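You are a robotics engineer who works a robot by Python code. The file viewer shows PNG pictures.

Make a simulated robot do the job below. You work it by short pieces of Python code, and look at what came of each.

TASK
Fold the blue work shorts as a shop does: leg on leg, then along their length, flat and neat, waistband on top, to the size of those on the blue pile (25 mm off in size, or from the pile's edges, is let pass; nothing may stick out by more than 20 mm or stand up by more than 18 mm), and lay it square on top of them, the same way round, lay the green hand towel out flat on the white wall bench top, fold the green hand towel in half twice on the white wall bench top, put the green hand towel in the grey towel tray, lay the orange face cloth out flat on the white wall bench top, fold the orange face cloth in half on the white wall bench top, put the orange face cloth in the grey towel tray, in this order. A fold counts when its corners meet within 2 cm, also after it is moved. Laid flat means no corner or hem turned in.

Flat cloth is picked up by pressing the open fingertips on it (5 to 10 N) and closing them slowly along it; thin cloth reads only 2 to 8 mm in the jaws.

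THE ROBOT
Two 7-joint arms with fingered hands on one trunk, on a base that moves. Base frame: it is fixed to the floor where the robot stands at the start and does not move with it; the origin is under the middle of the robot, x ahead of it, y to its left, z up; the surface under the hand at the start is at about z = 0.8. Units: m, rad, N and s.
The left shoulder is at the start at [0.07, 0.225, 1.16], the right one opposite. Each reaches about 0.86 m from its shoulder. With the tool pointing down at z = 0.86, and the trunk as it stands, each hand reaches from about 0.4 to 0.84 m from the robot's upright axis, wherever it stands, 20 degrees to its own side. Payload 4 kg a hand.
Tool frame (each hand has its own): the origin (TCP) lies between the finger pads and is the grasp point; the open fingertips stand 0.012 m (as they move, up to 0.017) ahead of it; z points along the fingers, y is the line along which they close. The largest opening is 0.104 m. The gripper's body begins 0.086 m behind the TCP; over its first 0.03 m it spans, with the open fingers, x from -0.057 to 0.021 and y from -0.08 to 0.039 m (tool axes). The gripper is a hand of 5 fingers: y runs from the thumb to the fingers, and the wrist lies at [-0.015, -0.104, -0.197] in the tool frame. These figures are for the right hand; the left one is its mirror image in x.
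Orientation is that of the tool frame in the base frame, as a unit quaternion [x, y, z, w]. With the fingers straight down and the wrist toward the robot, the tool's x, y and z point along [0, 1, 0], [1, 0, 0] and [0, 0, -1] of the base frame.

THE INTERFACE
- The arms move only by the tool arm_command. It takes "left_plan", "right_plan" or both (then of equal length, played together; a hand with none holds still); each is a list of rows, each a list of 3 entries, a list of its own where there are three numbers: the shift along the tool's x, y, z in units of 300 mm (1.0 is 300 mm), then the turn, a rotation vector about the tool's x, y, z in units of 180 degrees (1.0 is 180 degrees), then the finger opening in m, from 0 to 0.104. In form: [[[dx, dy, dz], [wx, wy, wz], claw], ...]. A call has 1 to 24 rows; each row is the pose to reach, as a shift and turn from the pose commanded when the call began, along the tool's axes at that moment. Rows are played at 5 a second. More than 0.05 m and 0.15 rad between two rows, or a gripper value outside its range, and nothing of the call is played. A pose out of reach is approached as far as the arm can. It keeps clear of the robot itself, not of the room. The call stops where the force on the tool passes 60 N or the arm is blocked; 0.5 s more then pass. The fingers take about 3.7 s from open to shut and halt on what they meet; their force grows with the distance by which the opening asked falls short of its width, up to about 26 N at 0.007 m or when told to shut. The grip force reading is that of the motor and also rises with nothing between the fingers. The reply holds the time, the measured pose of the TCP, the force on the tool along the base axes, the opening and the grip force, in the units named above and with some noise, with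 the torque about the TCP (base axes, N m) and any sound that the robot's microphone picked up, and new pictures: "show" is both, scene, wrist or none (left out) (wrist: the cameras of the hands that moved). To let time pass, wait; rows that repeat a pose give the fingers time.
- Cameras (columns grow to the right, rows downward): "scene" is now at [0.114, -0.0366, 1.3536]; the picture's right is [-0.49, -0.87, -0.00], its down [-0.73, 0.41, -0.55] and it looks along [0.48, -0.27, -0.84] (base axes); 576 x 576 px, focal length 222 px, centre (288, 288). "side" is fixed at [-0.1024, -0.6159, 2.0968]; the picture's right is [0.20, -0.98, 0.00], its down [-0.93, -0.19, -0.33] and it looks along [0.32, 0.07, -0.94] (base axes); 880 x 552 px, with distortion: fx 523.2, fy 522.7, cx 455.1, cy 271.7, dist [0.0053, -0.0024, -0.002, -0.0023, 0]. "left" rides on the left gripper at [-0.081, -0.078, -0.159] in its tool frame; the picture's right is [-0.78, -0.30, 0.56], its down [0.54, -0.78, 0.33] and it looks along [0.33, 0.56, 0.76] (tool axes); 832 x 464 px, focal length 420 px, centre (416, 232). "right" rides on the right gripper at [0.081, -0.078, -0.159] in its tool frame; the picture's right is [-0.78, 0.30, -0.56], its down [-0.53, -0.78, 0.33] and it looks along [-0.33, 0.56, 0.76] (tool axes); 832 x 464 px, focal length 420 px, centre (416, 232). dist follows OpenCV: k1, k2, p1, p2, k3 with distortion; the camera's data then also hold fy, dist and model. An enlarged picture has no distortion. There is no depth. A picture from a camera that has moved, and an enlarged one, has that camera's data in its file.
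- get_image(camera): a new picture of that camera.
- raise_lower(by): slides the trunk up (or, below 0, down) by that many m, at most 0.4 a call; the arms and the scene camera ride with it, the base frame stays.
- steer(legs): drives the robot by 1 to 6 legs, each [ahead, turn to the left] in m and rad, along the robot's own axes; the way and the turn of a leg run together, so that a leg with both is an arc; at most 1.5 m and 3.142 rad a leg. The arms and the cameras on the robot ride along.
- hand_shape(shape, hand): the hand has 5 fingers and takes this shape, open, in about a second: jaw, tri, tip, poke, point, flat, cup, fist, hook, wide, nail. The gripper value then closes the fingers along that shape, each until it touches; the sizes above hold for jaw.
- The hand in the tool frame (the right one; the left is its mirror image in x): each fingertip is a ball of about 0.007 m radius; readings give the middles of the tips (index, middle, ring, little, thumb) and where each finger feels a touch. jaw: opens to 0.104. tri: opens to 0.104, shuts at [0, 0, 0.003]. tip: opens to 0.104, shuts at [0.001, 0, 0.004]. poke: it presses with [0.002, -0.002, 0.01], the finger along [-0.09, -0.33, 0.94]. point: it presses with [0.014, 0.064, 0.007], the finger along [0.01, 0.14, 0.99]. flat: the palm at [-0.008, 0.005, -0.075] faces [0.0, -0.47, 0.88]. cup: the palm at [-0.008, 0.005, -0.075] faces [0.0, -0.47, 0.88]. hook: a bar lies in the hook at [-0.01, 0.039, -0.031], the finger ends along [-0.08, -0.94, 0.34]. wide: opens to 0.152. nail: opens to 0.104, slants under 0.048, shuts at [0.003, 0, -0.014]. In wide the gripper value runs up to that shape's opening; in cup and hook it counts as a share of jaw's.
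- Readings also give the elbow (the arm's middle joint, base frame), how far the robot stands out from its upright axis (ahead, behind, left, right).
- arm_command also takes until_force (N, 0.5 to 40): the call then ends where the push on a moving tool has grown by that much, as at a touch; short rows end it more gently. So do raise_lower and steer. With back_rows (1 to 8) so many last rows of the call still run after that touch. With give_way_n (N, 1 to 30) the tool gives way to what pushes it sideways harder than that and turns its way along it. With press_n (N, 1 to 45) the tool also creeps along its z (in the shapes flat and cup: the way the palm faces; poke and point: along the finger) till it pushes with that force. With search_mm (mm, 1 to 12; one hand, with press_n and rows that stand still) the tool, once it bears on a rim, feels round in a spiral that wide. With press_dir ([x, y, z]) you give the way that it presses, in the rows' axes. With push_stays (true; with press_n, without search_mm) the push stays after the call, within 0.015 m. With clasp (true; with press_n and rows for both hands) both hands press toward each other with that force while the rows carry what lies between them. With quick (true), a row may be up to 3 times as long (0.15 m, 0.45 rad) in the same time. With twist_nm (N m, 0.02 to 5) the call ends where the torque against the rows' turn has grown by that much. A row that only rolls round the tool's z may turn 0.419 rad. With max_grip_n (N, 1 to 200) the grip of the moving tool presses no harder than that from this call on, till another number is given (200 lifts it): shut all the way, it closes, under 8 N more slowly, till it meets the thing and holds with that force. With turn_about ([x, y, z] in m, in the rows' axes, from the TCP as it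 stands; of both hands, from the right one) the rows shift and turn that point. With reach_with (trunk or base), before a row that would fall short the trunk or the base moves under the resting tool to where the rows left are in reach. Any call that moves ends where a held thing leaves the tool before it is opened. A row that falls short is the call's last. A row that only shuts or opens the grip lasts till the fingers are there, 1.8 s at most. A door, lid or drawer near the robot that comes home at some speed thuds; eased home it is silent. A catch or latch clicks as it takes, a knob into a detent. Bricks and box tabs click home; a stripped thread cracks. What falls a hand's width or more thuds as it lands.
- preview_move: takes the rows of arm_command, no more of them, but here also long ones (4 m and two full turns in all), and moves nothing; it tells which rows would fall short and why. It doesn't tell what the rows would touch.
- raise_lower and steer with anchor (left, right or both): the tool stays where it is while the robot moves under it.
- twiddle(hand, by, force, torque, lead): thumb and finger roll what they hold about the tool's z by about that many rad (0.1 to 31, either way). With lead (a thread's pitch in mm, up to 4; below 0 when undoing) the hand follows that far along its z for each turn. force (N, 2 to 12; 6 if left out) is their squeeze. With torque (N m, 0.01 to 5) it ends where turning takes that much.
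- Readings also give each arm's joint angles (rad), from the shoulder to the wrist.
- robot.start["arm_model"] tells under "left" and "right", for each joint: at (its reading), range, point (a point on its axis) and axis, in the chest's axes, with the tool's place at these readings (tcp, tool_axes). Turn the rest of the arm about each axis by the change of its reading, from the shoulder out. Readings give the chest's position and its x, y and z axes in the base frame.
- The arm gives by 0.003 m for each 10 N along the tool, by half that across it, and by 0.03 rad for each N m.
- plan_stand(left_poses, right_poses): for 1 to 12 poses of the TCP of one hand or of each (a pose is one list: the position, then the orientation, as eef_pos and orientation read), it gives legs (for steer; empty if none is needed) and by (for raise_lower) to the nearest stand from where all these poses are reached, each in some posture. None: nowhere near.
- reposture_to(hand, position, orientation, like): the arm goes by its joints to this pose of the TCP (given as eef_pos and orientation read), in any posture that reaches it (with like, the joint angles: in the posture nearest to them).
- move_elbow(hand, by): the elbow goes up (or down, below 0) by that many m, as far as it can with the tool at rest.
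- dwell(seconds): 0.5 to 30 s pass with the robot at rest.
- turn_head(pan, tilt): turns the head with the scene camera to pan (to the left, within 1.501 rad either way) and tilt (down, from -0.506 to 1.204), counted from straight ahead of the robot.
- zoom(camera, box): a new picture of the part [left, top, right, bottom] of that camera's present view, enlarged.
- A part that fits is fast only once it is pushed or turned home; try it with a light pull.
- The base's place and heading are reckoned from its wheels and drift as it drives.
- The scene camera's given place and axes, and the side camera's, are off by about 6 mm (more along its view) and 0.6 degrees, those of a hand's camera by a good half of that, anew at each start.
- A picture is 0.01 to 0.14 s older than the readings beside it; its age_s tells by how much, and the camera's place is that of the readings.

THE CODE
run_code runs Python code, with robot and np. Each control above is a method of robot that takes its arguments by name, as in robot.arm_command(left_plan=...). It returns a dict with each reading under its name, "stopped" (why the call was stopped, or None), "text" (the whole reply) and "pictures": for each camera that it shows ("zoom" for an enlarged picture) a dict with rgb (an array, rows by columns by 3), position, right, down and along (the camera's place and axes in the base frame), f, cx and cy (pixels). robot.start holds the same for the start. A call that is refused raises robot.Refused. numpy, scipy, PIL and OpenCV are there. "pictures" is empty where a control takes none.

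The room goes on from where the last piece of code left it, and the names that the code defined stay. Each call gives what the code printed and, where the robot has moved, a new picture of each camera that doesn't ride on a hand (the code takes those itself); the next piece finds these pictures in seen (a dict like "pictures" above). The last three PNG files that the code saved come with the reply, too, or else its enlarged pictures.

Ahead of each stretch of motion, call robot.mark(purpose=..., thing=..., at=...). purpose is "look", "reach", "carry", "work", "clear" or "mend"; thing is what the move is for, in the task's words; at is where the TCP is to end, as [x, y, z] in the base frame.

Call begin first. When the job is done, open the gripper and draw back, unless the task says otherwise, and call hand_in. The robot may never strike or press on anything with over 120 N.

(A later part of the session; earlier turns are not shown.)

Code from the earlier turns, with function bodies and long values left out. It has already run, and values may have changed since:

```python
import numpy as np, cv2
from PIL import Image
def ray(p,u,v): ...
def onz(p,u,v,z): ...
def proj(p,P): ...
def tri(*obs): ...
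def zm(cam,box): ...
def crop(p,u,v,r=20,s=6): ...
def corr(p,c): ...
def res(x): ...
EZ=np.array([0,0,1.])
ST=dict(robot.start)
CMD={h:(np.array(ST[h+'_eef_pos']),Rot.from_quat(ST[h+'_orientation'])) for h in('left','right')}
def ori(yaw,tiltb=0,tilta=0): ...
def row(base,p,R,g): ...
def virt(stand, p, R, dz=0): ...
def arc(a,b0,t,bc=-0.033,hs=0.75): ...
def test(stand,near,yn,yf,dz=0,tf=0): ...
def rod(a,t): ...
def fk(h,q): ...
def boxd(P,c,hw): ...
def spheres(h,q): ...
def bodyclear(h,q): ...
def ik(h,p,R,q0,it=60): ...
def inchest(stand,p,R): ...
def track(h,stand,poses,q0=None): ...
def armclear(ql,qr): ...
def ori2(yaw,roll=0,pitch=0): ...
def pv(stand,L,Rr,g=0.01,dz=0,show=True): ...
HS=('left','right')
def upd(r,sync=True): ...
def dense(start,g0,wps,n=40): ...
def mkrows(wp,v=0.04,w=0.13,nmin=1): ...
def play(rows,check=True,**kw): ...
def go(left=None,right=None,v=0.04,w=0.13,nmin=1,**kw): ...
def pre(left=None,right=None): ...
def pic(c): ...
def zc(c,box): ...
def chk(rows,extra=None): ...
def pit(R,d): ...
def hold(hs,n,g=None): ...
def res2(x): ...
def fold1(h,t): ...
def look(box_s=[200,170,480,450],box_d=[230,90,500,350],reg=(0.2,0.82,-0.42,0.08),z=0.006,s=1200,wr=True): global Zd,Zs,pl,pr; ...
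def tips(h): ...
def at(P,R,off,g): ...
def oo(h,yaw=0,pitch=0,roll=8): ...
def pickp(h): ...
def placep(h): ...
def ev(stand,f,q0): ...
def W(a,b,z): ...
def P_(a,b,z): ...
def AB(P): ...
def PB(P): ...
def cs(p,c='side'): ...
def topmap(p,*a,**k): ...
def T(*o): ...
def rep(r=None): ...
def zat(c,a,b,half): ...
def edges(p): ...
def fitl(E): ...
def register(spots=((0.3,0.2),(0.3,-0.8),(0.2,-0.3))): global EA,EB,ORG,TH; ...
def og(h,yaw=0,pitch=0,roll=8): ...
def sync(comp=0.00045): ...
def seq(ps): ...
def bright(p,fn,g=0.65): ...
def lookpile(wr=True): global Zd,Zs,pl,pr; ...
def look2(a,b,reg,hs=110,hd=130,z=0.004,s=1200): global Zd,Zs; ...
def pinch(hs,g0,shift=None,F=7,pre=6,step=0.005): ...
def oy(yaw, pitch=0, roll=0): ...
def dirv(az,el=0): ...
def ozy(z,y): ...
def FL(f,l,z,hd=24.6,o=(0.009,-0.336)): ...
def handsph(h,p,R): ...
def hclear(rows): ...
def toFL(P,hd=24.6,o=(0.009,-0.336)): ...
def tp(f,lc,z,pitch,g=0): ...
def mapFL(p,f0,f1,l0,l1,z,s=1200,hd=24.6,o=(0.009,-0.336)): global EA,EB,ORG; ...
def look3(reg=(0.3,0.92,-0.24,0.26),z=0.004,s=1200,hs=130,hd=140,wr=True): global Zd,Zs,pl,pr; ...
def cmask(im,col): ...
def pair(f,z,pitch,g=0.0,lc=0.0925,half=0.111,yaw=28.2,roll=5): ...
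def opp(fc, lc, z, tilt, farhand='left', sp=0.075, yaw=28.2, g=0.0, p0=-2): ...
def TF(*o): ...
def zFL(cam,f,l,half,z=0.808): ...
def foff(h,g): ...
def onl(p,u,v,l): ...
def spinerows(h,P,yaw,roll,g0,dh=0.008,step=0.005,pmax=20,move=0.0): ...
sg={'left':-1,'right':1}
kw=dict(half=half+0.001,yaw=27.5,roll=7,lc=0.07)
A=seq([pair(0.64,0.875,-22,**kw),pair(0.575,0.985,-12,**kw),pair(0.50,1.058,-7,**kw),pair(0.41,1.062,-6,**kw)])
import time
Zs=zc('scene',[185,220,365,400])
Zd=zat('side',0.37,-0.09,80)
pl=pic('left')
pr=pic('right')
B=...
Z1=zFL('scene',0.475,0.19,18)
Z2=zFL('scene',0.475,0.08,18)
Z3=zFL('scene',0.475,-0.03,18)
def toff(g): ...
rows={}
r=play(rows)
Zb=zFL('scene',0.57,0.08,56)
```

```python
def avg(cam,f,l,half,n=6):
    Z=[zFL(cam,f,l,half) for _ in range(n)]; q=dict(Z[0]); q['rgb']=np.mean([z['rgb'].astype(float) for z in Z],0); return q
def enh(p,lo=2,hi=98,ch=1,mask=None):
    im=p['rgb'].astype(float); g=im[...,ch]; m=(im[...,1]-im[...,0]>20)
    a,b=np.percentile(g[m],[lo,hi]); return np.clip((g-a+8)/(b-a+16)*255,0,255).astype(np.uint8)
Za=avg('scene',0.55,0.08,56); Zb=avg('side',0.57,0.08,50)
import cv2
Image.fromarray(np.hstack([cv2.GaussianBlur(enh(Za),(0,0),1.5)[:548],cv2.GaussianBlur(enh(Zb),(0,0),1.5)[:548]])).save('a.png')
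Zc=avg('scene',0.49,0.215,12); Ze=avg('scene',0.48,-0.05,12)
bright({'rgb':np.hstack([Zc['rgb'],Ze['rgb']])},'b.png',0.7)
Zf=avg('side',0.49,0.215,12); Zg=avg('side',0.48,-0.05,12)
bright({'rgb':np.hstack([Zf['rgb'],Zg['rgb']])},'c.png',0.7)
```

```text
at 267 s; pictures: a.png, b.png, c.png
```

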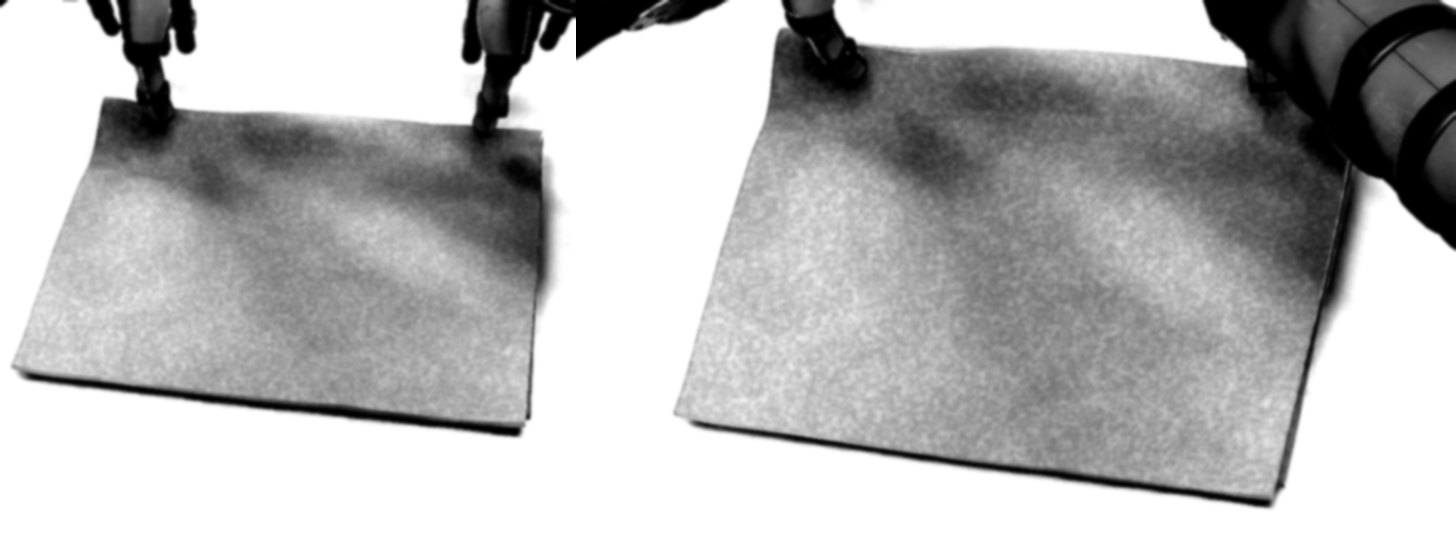

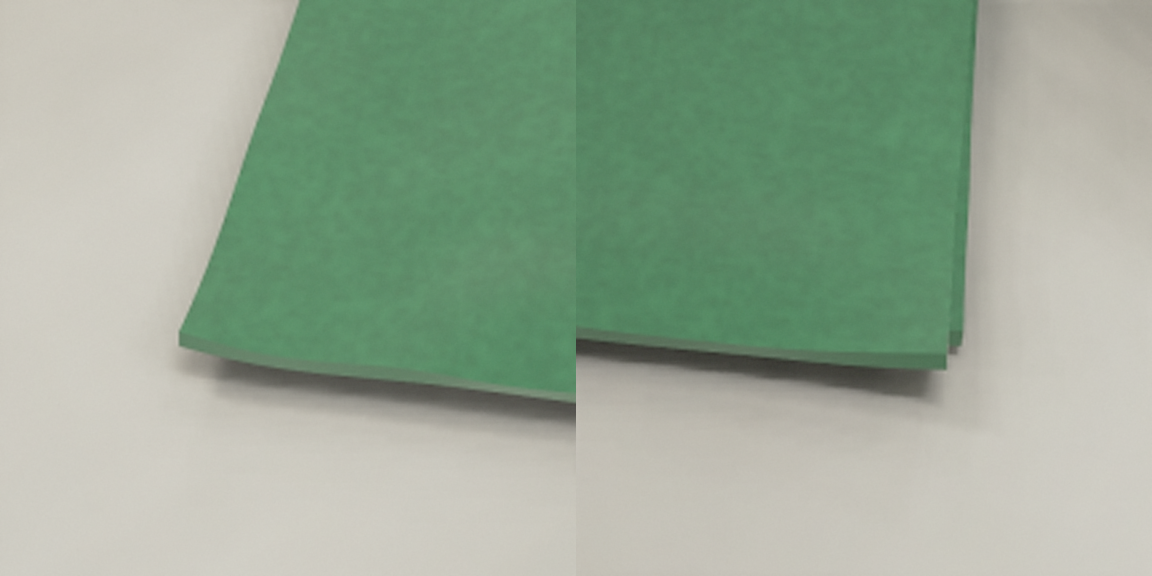

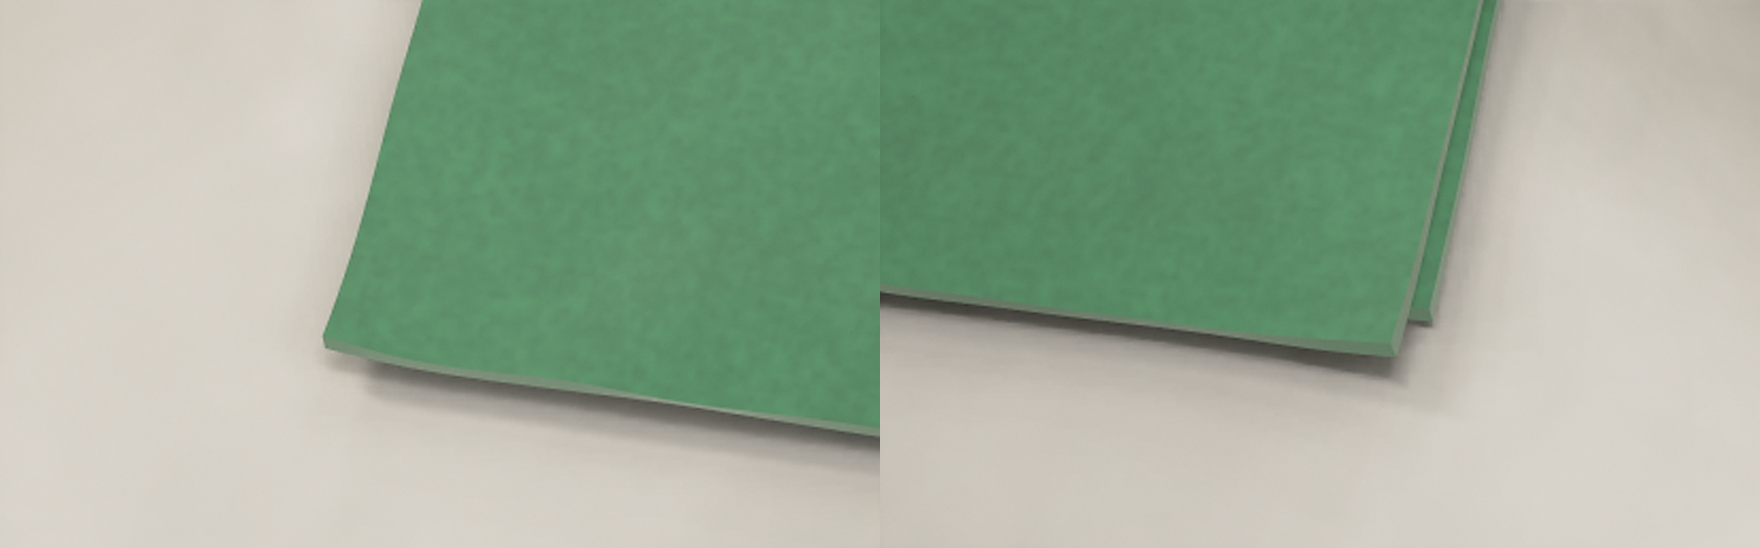

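```python
def ioff(h,inner,g): return foff(h,g) if inner=='f' else toff(g)
def edgepose(h,inner,P,yaw,roll,g,dh=0.0065,pmax=20,extra=0,gcmd=None):
    # inner tip centre at P; the outer tip dh lower
    ge=max(g,0.010); zo=0.0015
    pt=np.degrees(np.arcsin(min(0.9,(dh+zo if inner=='f' else dh-zo)/(0.015+ge)))); pt=min(pt,pmax)*(1 if inner=='f' else -1)
    R=oy(yaw,pt+extra,roll); p,_,_=at(P,R,ioff(h,inner,ge),g); return (p,R,g if gcmd is None else gcmd)
Y2=22.7; yawH={'left':Y2-90,'right':Y2+90}; inn={'left':'t','right':'f'}; rl={'left':8,'right':0}
Pin={'right':FL(0.516,-0.016,0.8145),'left':FL(0.645,-0.021,0.8145)}   # right: middle finger; left: thumb
G2=0.057
pg={h:edgepose(h,inn[h],Pin[h],yawH[h],rl[h],G2) for h in HS}
up=lambda w,dz:(w[0]+EZ*dz,w[1],w[2])
L=[(FL(0.69,0.18,0.875),oy(5,-2,-5),G2),(FL(0.665,0.10,0.88),oy(-40,-3,2),G2),up(pg['left'],0.045),up(pg['left'],0.007)]
Rr=[(FL(0.655,-0.06,0.875),oy(48,0,6),G2),(FL(0.555,-0.07,0.88),oy(90,3,3),G2),up(pg['right'],0.045),up(pg['right'],0.007)]
rows=mkrows({'left':L,'right':Rr},v=0.035)
print(len(rows['left']),hclear(rows))
def flip(l,z,tilt,dF=(0,0)):
    # inner tips at lat l; tilt>0: tips point left
    o={}
    for h,f in (('right',0.516+dF[0]),('left',0.645+dF[1])):
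        R=oy(yawH[h],tilt if h=='right' else -tilt,rl[h]); d=l+0.016
        o[h]=at(Pin[h]+dirv(Y2+90)*d+EZ*(z-0.8145)+dirv(Y2)*(dF[0] if h=='right' else dF[1]),R,ioff(h,inn[h],0.012),0.0)
    return o
ex=seq([flip(-0.016,0.8145,20),flip(0.03,0.90,15),flip(0.09,0.915,-5),flip(0.15,0.87,-18),flip(0.18,0.835,-22),flip(0.24,0.835,-22)])
print(hclear(ex)); 
sub={h:rows[h][::2]+[rows[h][-1]] for h in HS}
print(chk(sub,ex))
```

```text
16 [0.057 0.089 0.12  0.144 0.163 0.17  0.157 0.143 0.128 0.109 0.085 0.065
 0.054 0.05  0.043 0.043]
[0.042 0.042 0.042 0.042 0.042 0.042]
right hand would fall short: row 15 (row 15: the arm would meet the robot's body; short by 0.033 m and 0.0 rad; no clear posture reaches the last pose from here; it does with the base 0.1 m ahead and 0.0 to the left; it does with the tool turned by [0.192, -0.
at 267 s; pictures: scene, side
```

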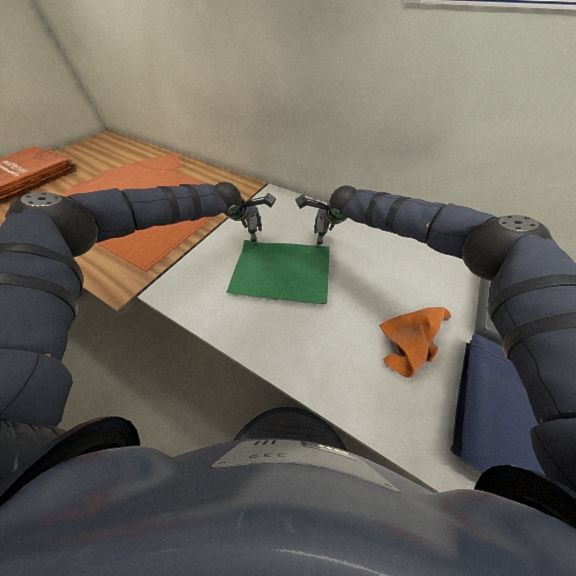

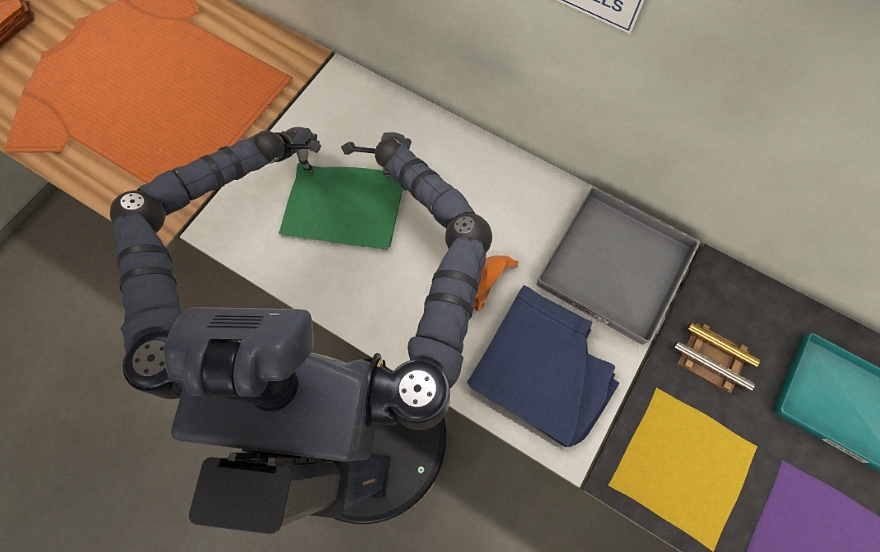

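```python
robot.mark(purpose='reach',thing='green hand towel',at=[float(x) for x in rows['right'][-1][0]])
r=play(rows); rep(r)
for h in HS: print([toFL(t).round(3) for t in tips(h)])
look3(reg=(0.35,0.8,-0.2,0.35),z=0.008,s=1400)
```

```text
left [ 0.6186 -0.1192  0.8217] F [1.7 1.3 1.2] open 0.0559 gf 0.0 q [ 1.33  0.04 -1.56  0.73  1.86 -0.97 -1.13]
right [ 0.4885 -0.1734  0.8213] F [-0.5  0.9  2.1] open 0.0559 gf 0.1 q [ 1.27  0.67 -1.63  1.6   1.9  -0.75 -0.88]
t 270.7 stopped None chest [ 0.009 -0.336  1.163] hd 24.6
[array([ 0.638, -0.091,  0.814]), array([ 0.655, -0.092,  0.817]), array([ 0.67 , -0.093,  0.823]), array([ 0.684, -0.097,  0.838]), array([ 0.646, -0.02 ,  0.822])]
[array([ 0.499, -0.016,  0.822]), array([ 0.516, -0.016,  0.822]), array([ 0.532, -0.016,  0.826]), array([ 0.548, -0.018,  0.837]), array([ 0.502, -0.087,  0.815])]
at 271 s; pictures: scene, side, b.png, a.png
```

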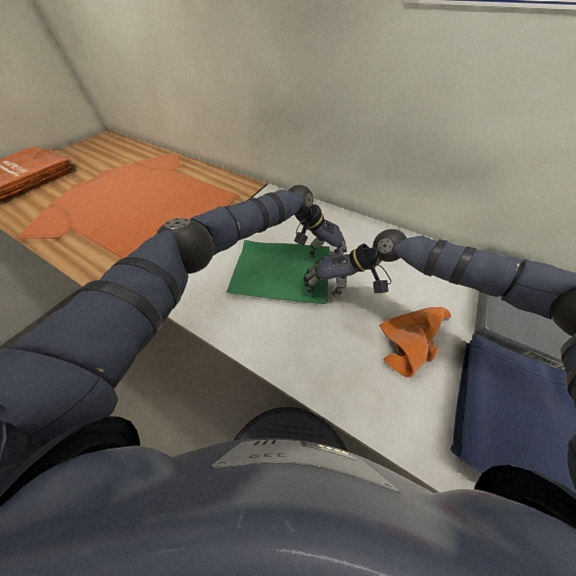

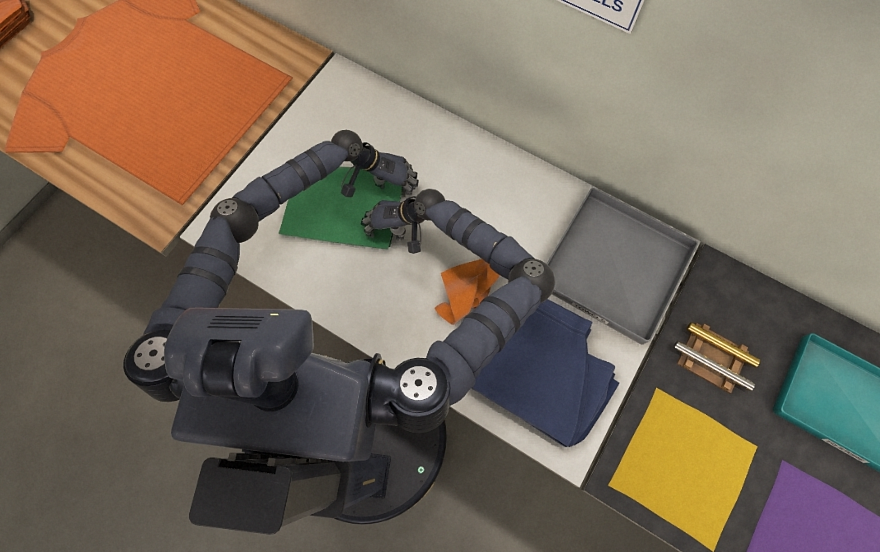

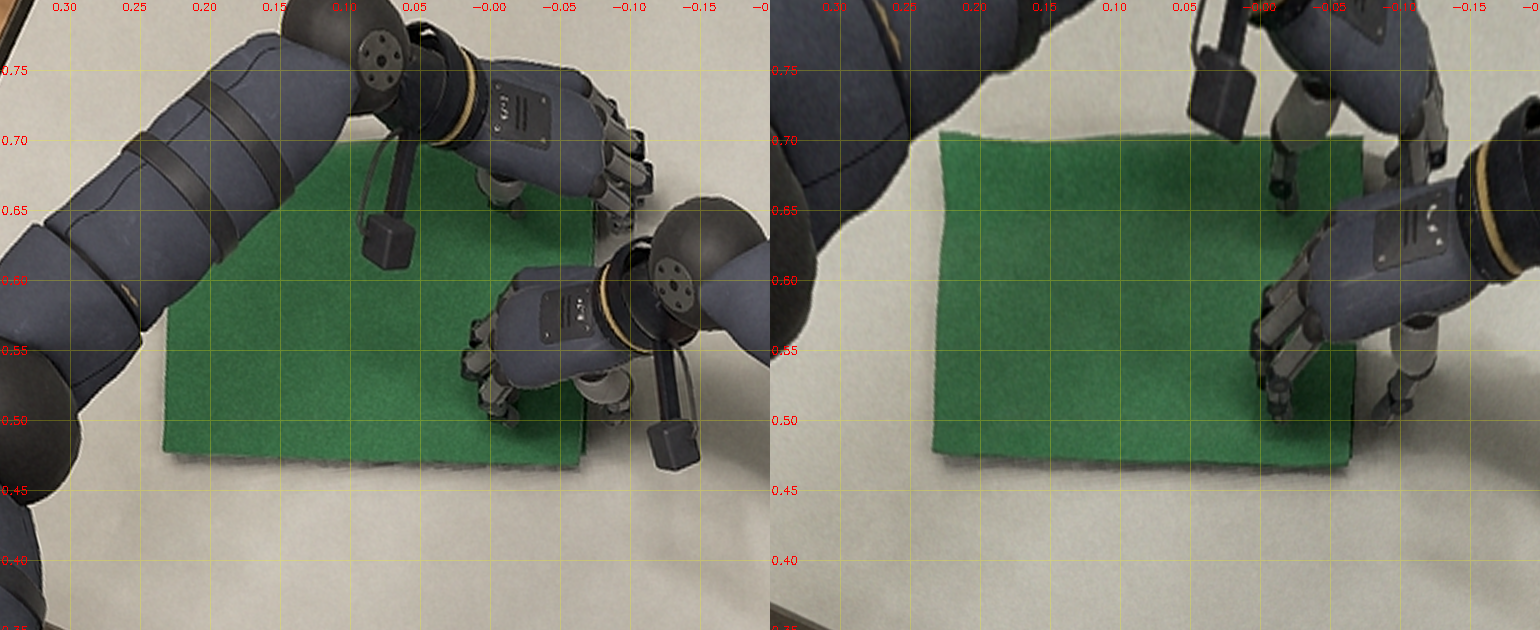

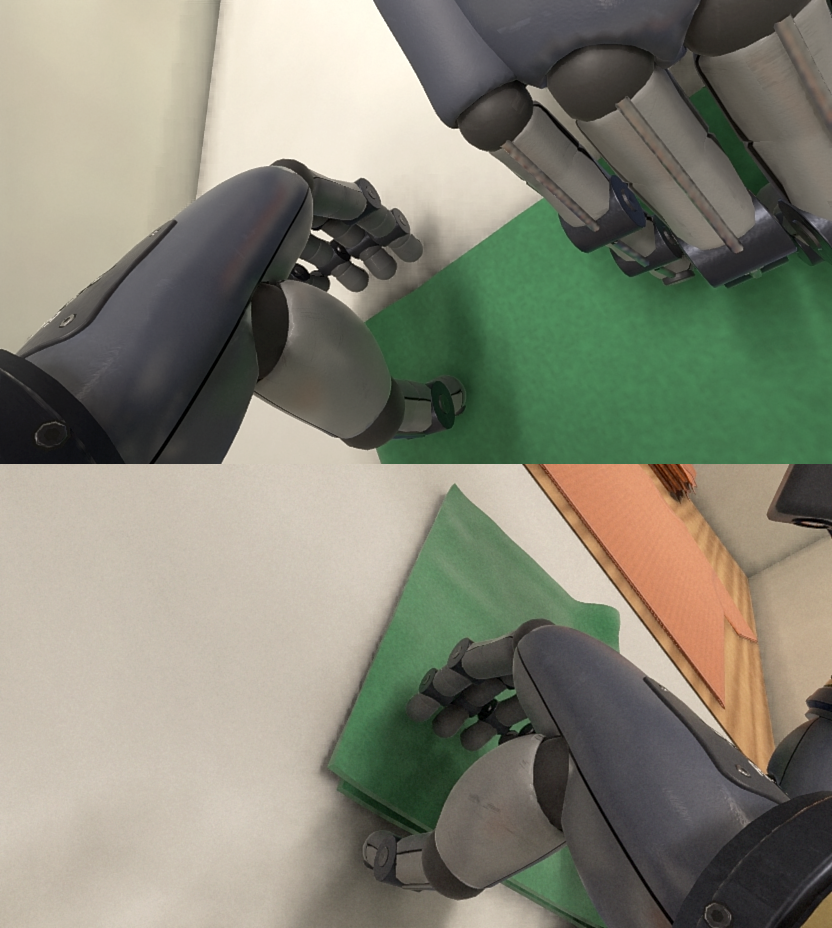

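```python
Zh=zFL('scene',0.48,-0.05,12); Zi=zFL('scene',0.49,0.215,12)
print('TR',end=' ');TF((Zh,946-576,360),(pr,329,303)); print('BR',end=' ');TF((Zh,961-576,338),(pr,337,326)); print('TL',end=' ');TF((Zi,180,338),(pr,455,20))
robot.mark(purpose='work',thing='green hand towel',at=[float(x) for x in Pin['right']])
r=play(hold(HS,7),press_n=7); rep(r)
for h in HS: print([toFL(t).round(4) for t in tips(h)], r.get(h+'_touch'))
```

```text
TR [ 0.4686 -0.0631  0.8093] [0.0011 0.0011]
BR [ 0.4784 -0.0669  0.8012] [0.001 0.001]
TL [0.4805 0.2341 0.8084] [0.0024 0.0024]
left [ 0.6194 -0.1193  0.8151] F [-1.2  0.4  6.6] open 0.0562 gf 0.0 q [ 1.31  0.02 -1.55  0.7   1.86 -0.97 -1.16]
right [ 0.4885 -0.1725  0.816 ] F [-0.5  0.1  6.2] open 0.0562 gf 0.0 q [ 1.26  0.66 -1.63  1.59  1.9  -0.74 -0.88]
t 272.2 stopped None chest [ 0.008 -0.336  1.163] hd 24.6
[array([ 0.6384, -0.0919,  0.8079]), array([ 0.656 , -0.0927,  0.8105]), array([ 0.6708, -0.0937,  0.8167]), array([ 0.6845, -0.097 ,  0.8312]), array([ 0.6472, -0.0199,  0.8145])] [[-0.0107, 0.0369, 0.0126], None, None, None, None]
[array([ 0.4998, -0.0152,  0.8164]), array([ 0.516 , -0.0155,  0.8163]), array([ 0.5323, -0.0154,  0.8208]), array([ 0.5483, -0.0169,  0.8318]), array([ 0.5027, -0.0866,  0.8098])] [None, None, None, None, [0.0047, -0.04, 0.0117]]
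at 272 s; pictures: scene, side, 735_zoom.png, 737_zoom.png
```

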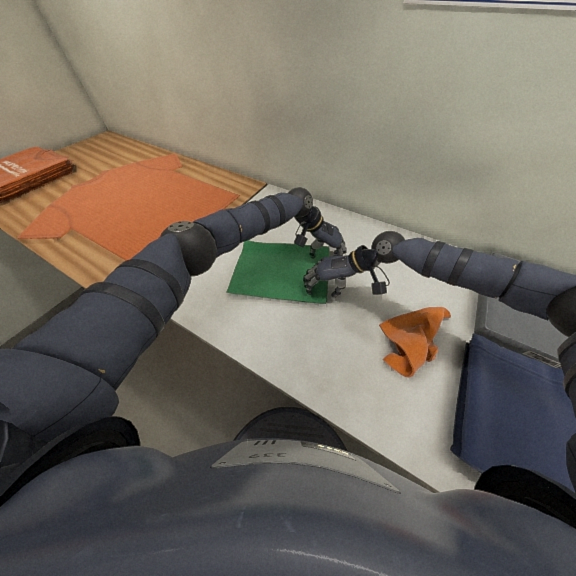

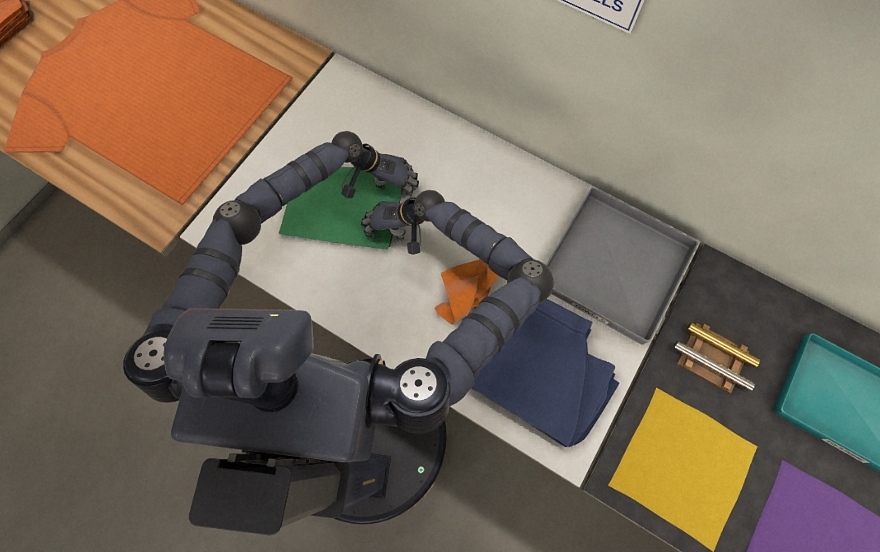

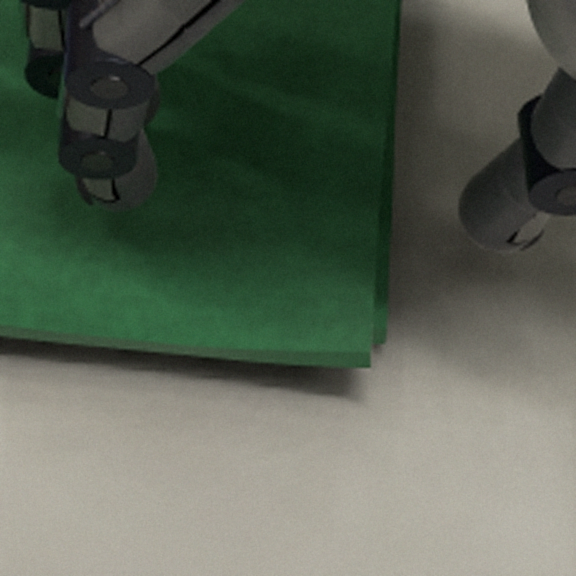

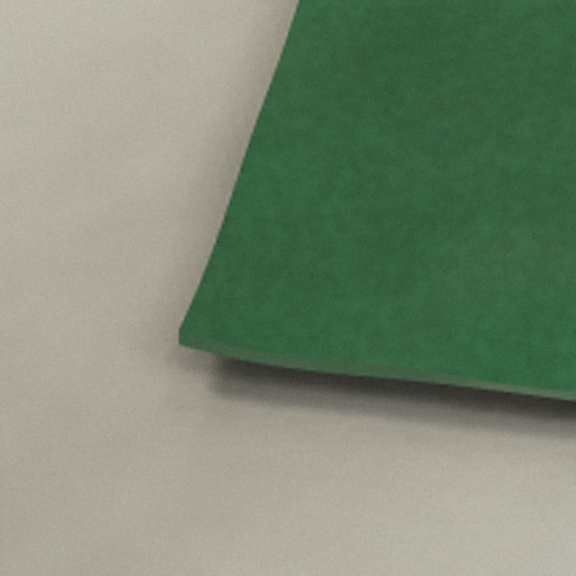

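```python
Pn={h:CMD[h][0]+CMD[h][1].apply(ioff(h,inn[h],G2)) for h in HS}
print({h:toFL(Pn[h]).round(4) for h in HS})
ex={h:[edgepose(h,inn[h],Pn[h]-EZ*0.001,yawH[h],rl[h],max(0,G2-0.005*k)+0.004,dh=0.005,pmax=18,gcmd=max(0,G2-0.005*k)) for k in range(1,14)] for h in HS}
r=play(ex,press_n=7); rep(r)
for h in HS: print([toFL(t).round(4) for t in tips(h)], r.get(h+'_touch'))
look3(reg=(0.35,0.8,-0.2,0.35),z=0.008,s=1400)
Zb=zFL('scene',0.56,-0.02,32); bright(Zb,'c.png',0.6)
```

```text
{'left': array([ 0.6468, -0.0205,  0.8143]), 'right': array([ 0.5163, -0.0157,  0.816 ])}
left [ 0.6103 -0.1001  0.8146] F [-1.4 -2.4  8.2] open 0.011 gf 26.4 q [ 1.33  0.05 -1.58  0.74  1.81 -0.99 -1.1 ]
right [ 0.4798 -0.1513  0.8138] F [ 0.7 -2.5  6.2] open 0.0091 gf 26.0 q [ 1.14  0.65 -1.52  1.55  2.   -0.71 -1.05]
t 275.3 stopped None chest [ 0.008 -0.337  1.163] hd 24.6
[array([ 0.6398, -0.0499,  0.8091]), array([ 0.6567, -0.0492,  0.8121]), array([ 0.6723, -0.0464,  0.8165]), array([ 0.6855, -0.0508,  0.8314]), array([ 0.6436, -0.0329,  0.8144])] [[-0.0092, 0.0146, 0.0101], None, None, None, None]
[array([ 0.499 , -0.0147,  0.8139]), array([ 0.5164, -0.0161,  0.8134]), array([ 0.5321, -0.0215,  0.8149]), array([ 0.5475, -0.024 ,  0.8269]), array([ 0.5029, -0.0329,  0.8125])] None
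at 275 s; pictures: scene, side, b.png, a.png, c.png
```

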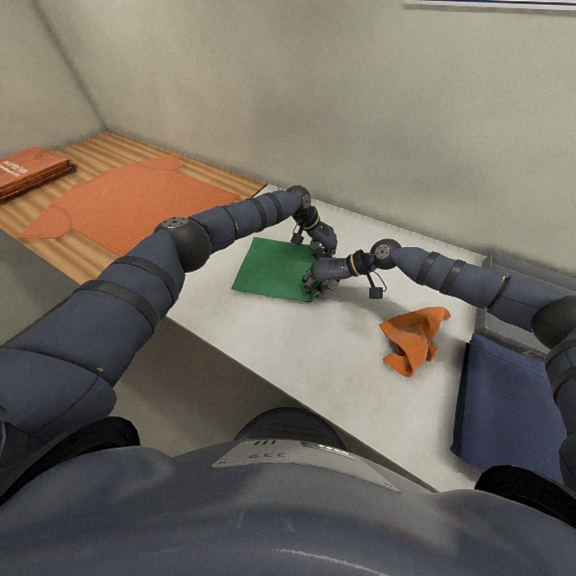

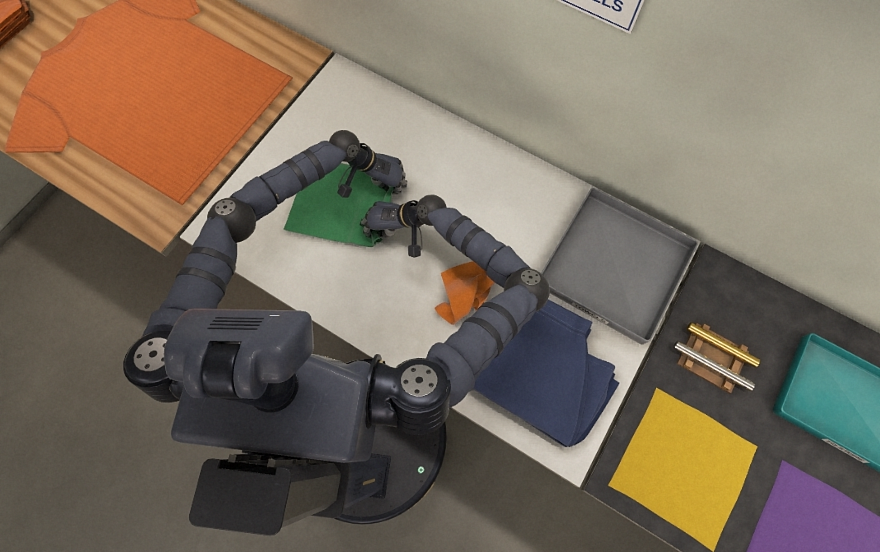

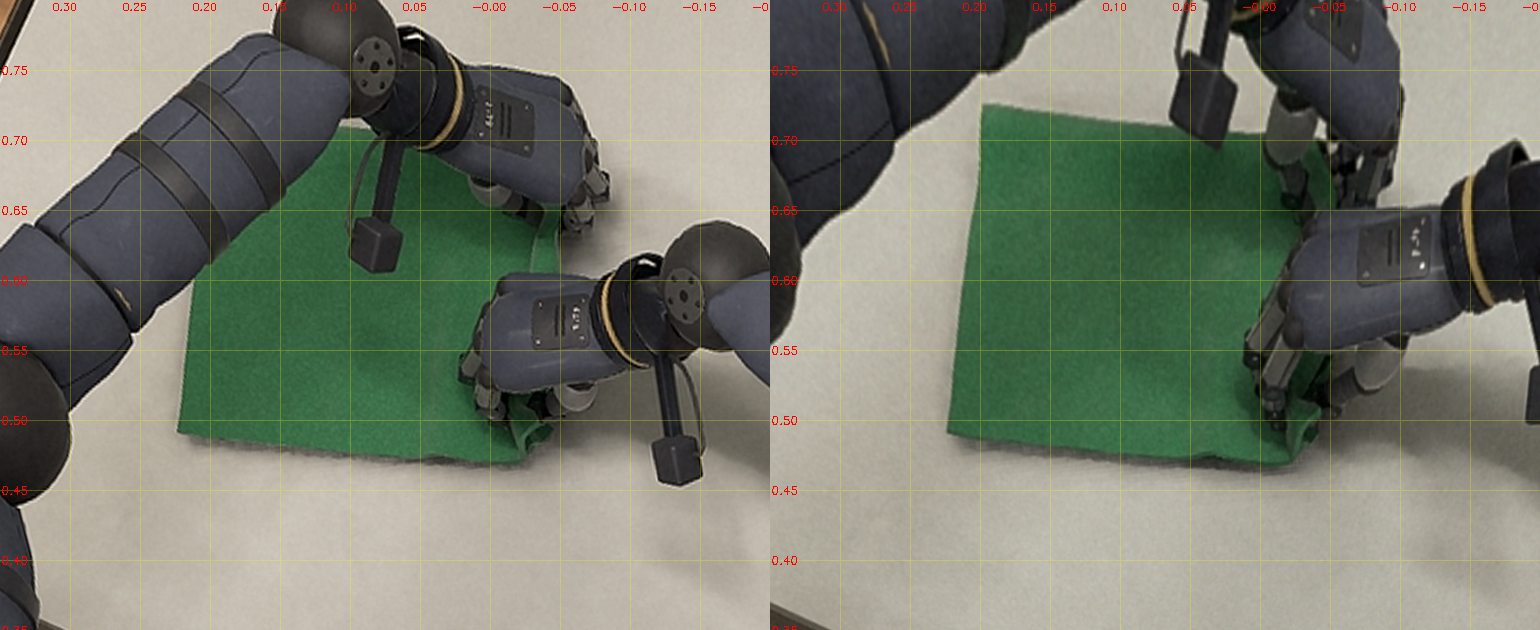

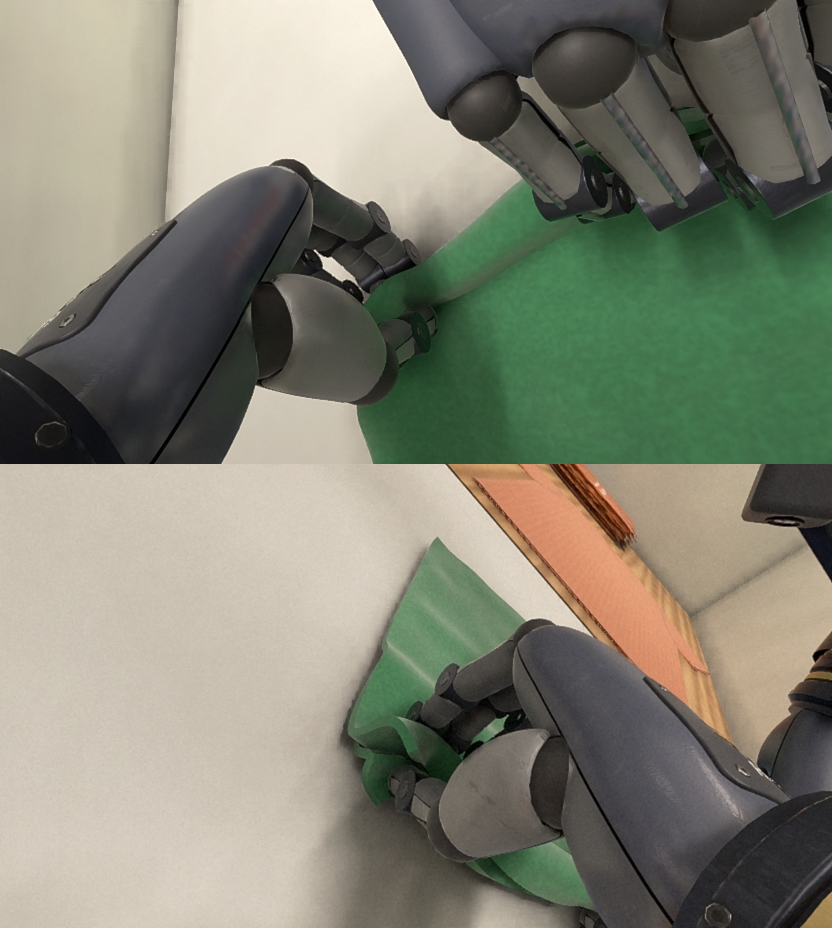

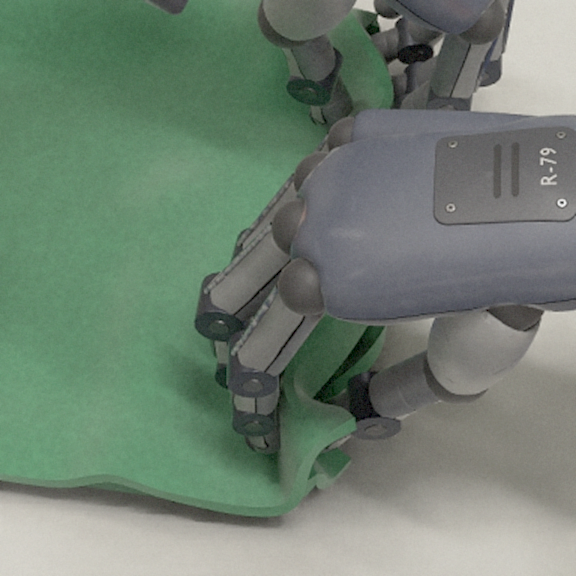

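```python
sync()
Pg={h:CMD[h][0]+CMD[h][1].apply(ioff(h,inn[h],0.010)) for h in HS}
for h in HS: Pg[h][2]=0.8145
print({h:toFL(Pg[h]).round(4) for h in HS})
Y3=18.7
def flip(u,z,tilt,dl=(0,0),dr=(0,0)):
    o={}
    for h,d in (('right',dr),('left',dl)):
        R=oy(yawH[h],tilt if h=='right' else -tilt,rl[h])
        o[h]=at(Pg[h]+dirv(Y3+90)*(u+d[1])+dirv(Y3)*d[0]+EZ*(z-0.8145),R,ioff(h,inn[h],0.010),0.0)
    return o
A=seq([flip(0.004,0.835,15),flip(0.03,0.89,10),flip(0.075,0.925,0)])
B=seq([flip(0.13,0.90,-12),flip(0.165,0.86,-18),flip(0.178,0.836,-18),flip(0.21,0.836,-18)])
print(chk(A,B),hclear(A),hclear(B))
robot.mark(purpose='work',thing='green hand towel',at=[float(x) for x in B['right'][2][0]])
r=go(A['left'],A['right'],v=0.016); rep(r)
look3(reg=(0.35,0.8,-0.2,0.35),z=0.008,s=1400)
Zb=zFL('scene',0.57,0.10,45,z=0.85); bright(Zb,'c.png',0.6)
```

```text
{'left': array([ 0.6458, -0.0226,  0.8145]), 'right': array([ 0.5163, -0.0157,  0.8145])}
every row is in reach [0.042 0.042 0.042] [0.042 0.042 0.042 0.042]
left [ 0.5864 -0.0257  0.9274] F [0.5 0.3 0.1] open 0.0091 gf 11.4 q [ 1.46  0.34 -1.46  1.    1.92 -1.13 -1.11]
right [ 0.4547 -0.0788  0.9283] F [ 0.5 -0.  -0.2] open 0.0053 gf 26.2 q [ 1.54  0.39 -1.64  1.55  1.83 -0.9  -0.48]
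t 278.6 stopped None chest [ 0.01  -0.336  1.161] hd 24.6
at 279 s; pictures: scene, side, b.png, a.png, c.png
```

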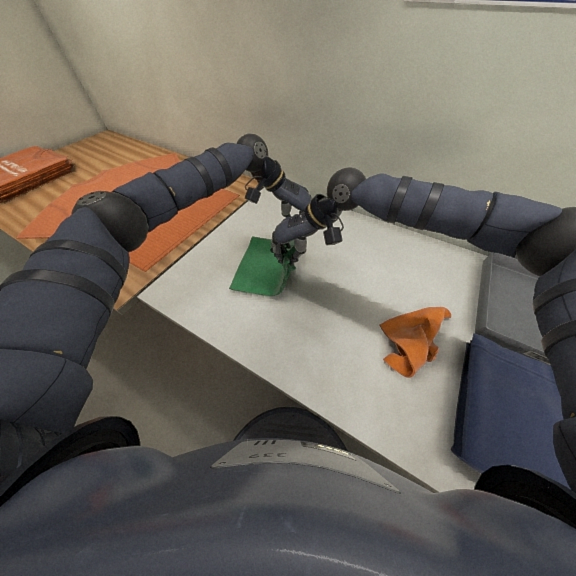

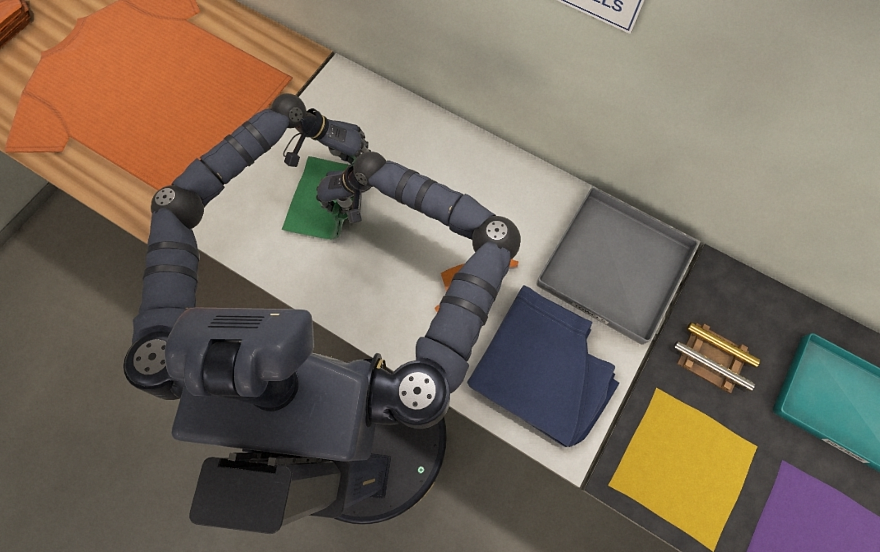

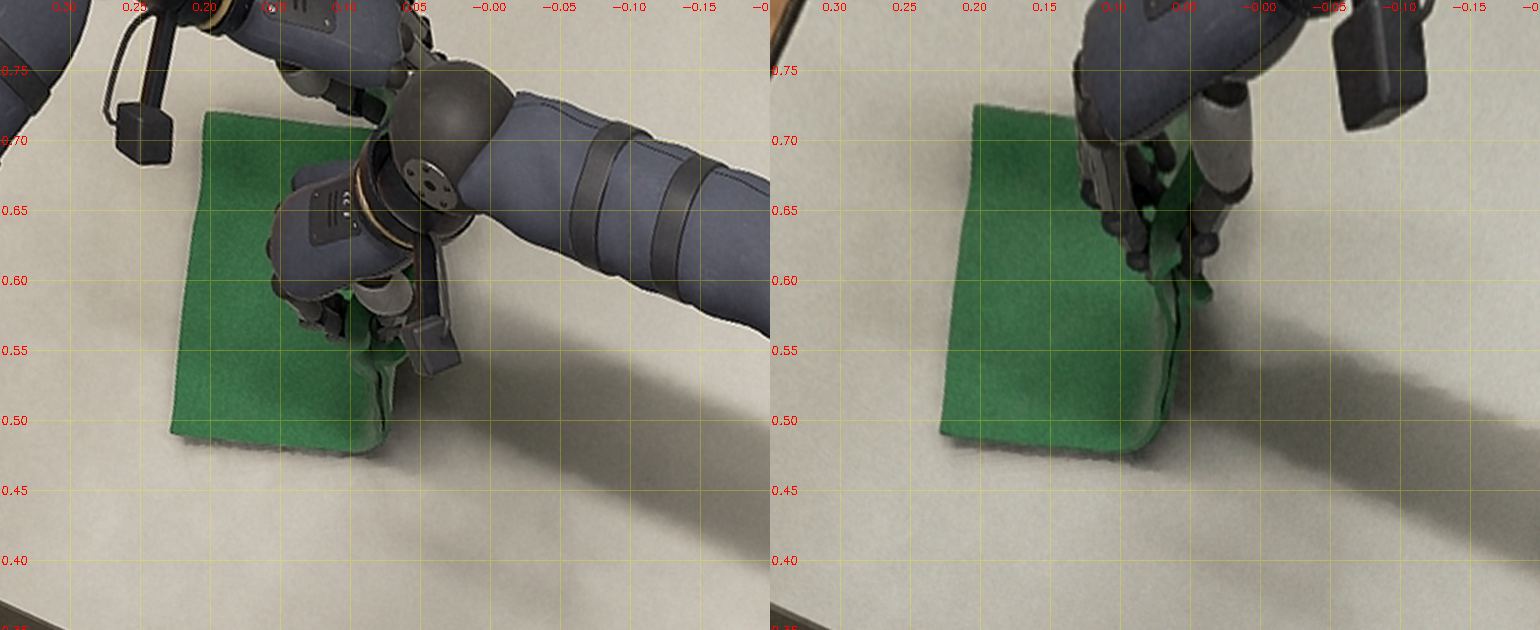

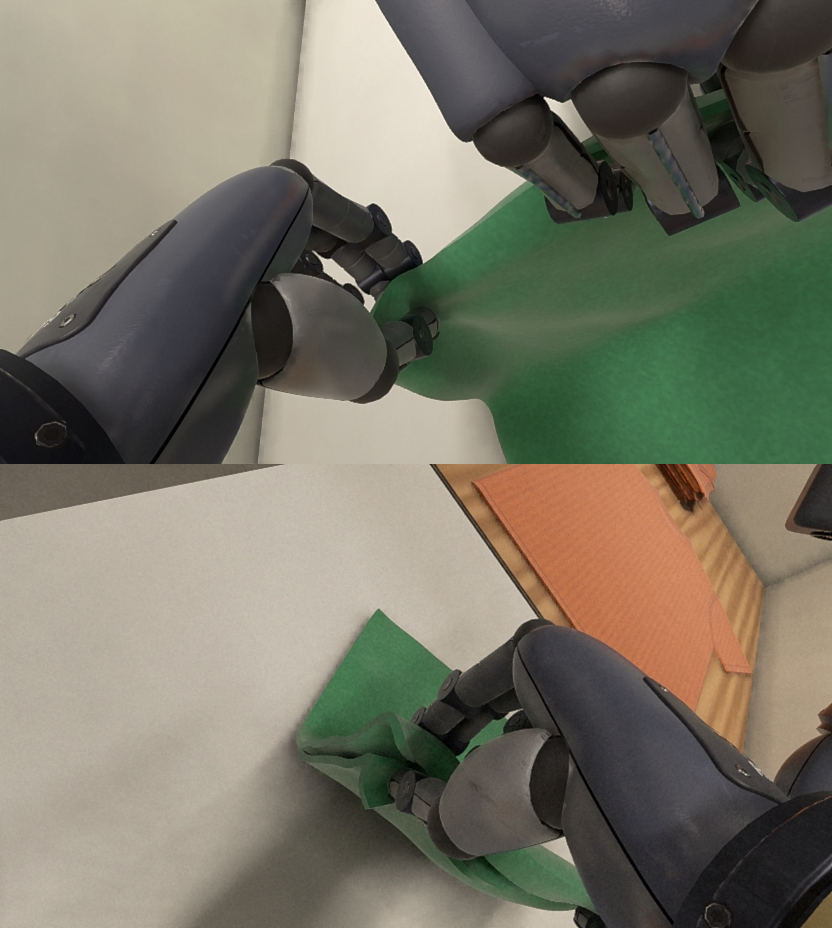

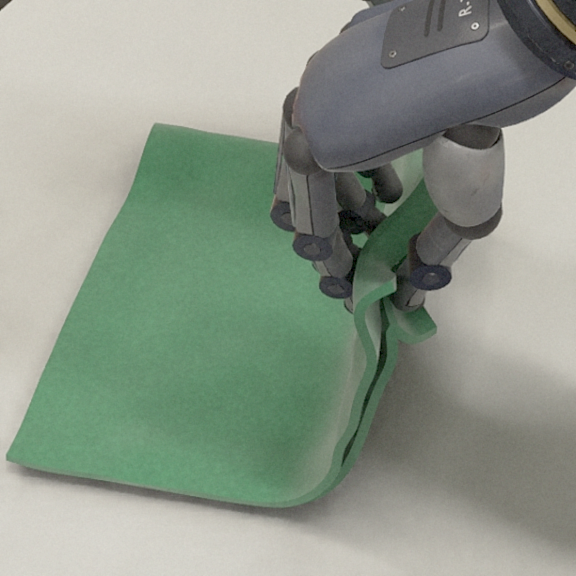

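```python
B=seq([flip(0.125,0.905,-10),flip(0.16,0.868,-18),flip(0.17,0.848,-20)])
r=go(B['left'],B['right'],v=0.014); rep(r)
look3(reg=(0.35,0.8,-0.1,0.40),z=0.008,s=1400)
Zb=zFL('scene',0.52,0.165,28,z=0.82); Zc=zFL('side',0.52,0.165,24,z=0.82); bright({'rgb':np.hstack([Zb['rgb'][:548],Zc['rgb'][:548]])},'c.png',0.6)
```

```text
left [0.5555 0.0662 0.856 ] F [1.5 0.5 0.8] open 0.0091 gf 12.3 q [ 1.2   0.46 -1.23  0.72  2.23 -1.22 -1.66]
right [0.4241 0.0126 0.8549] F [-0.4  1.   0. ] open 0.0046 gf 25.9 q [ 1.42 -0.14 -1.63  0.99  1.59 -1.18 -0.42]
t 281.9 stopped None chest [ 0.01  -0.336  1.163] hd 24.6
at 282 s; pictures: scene, side, b.png, a.png, c.png
```

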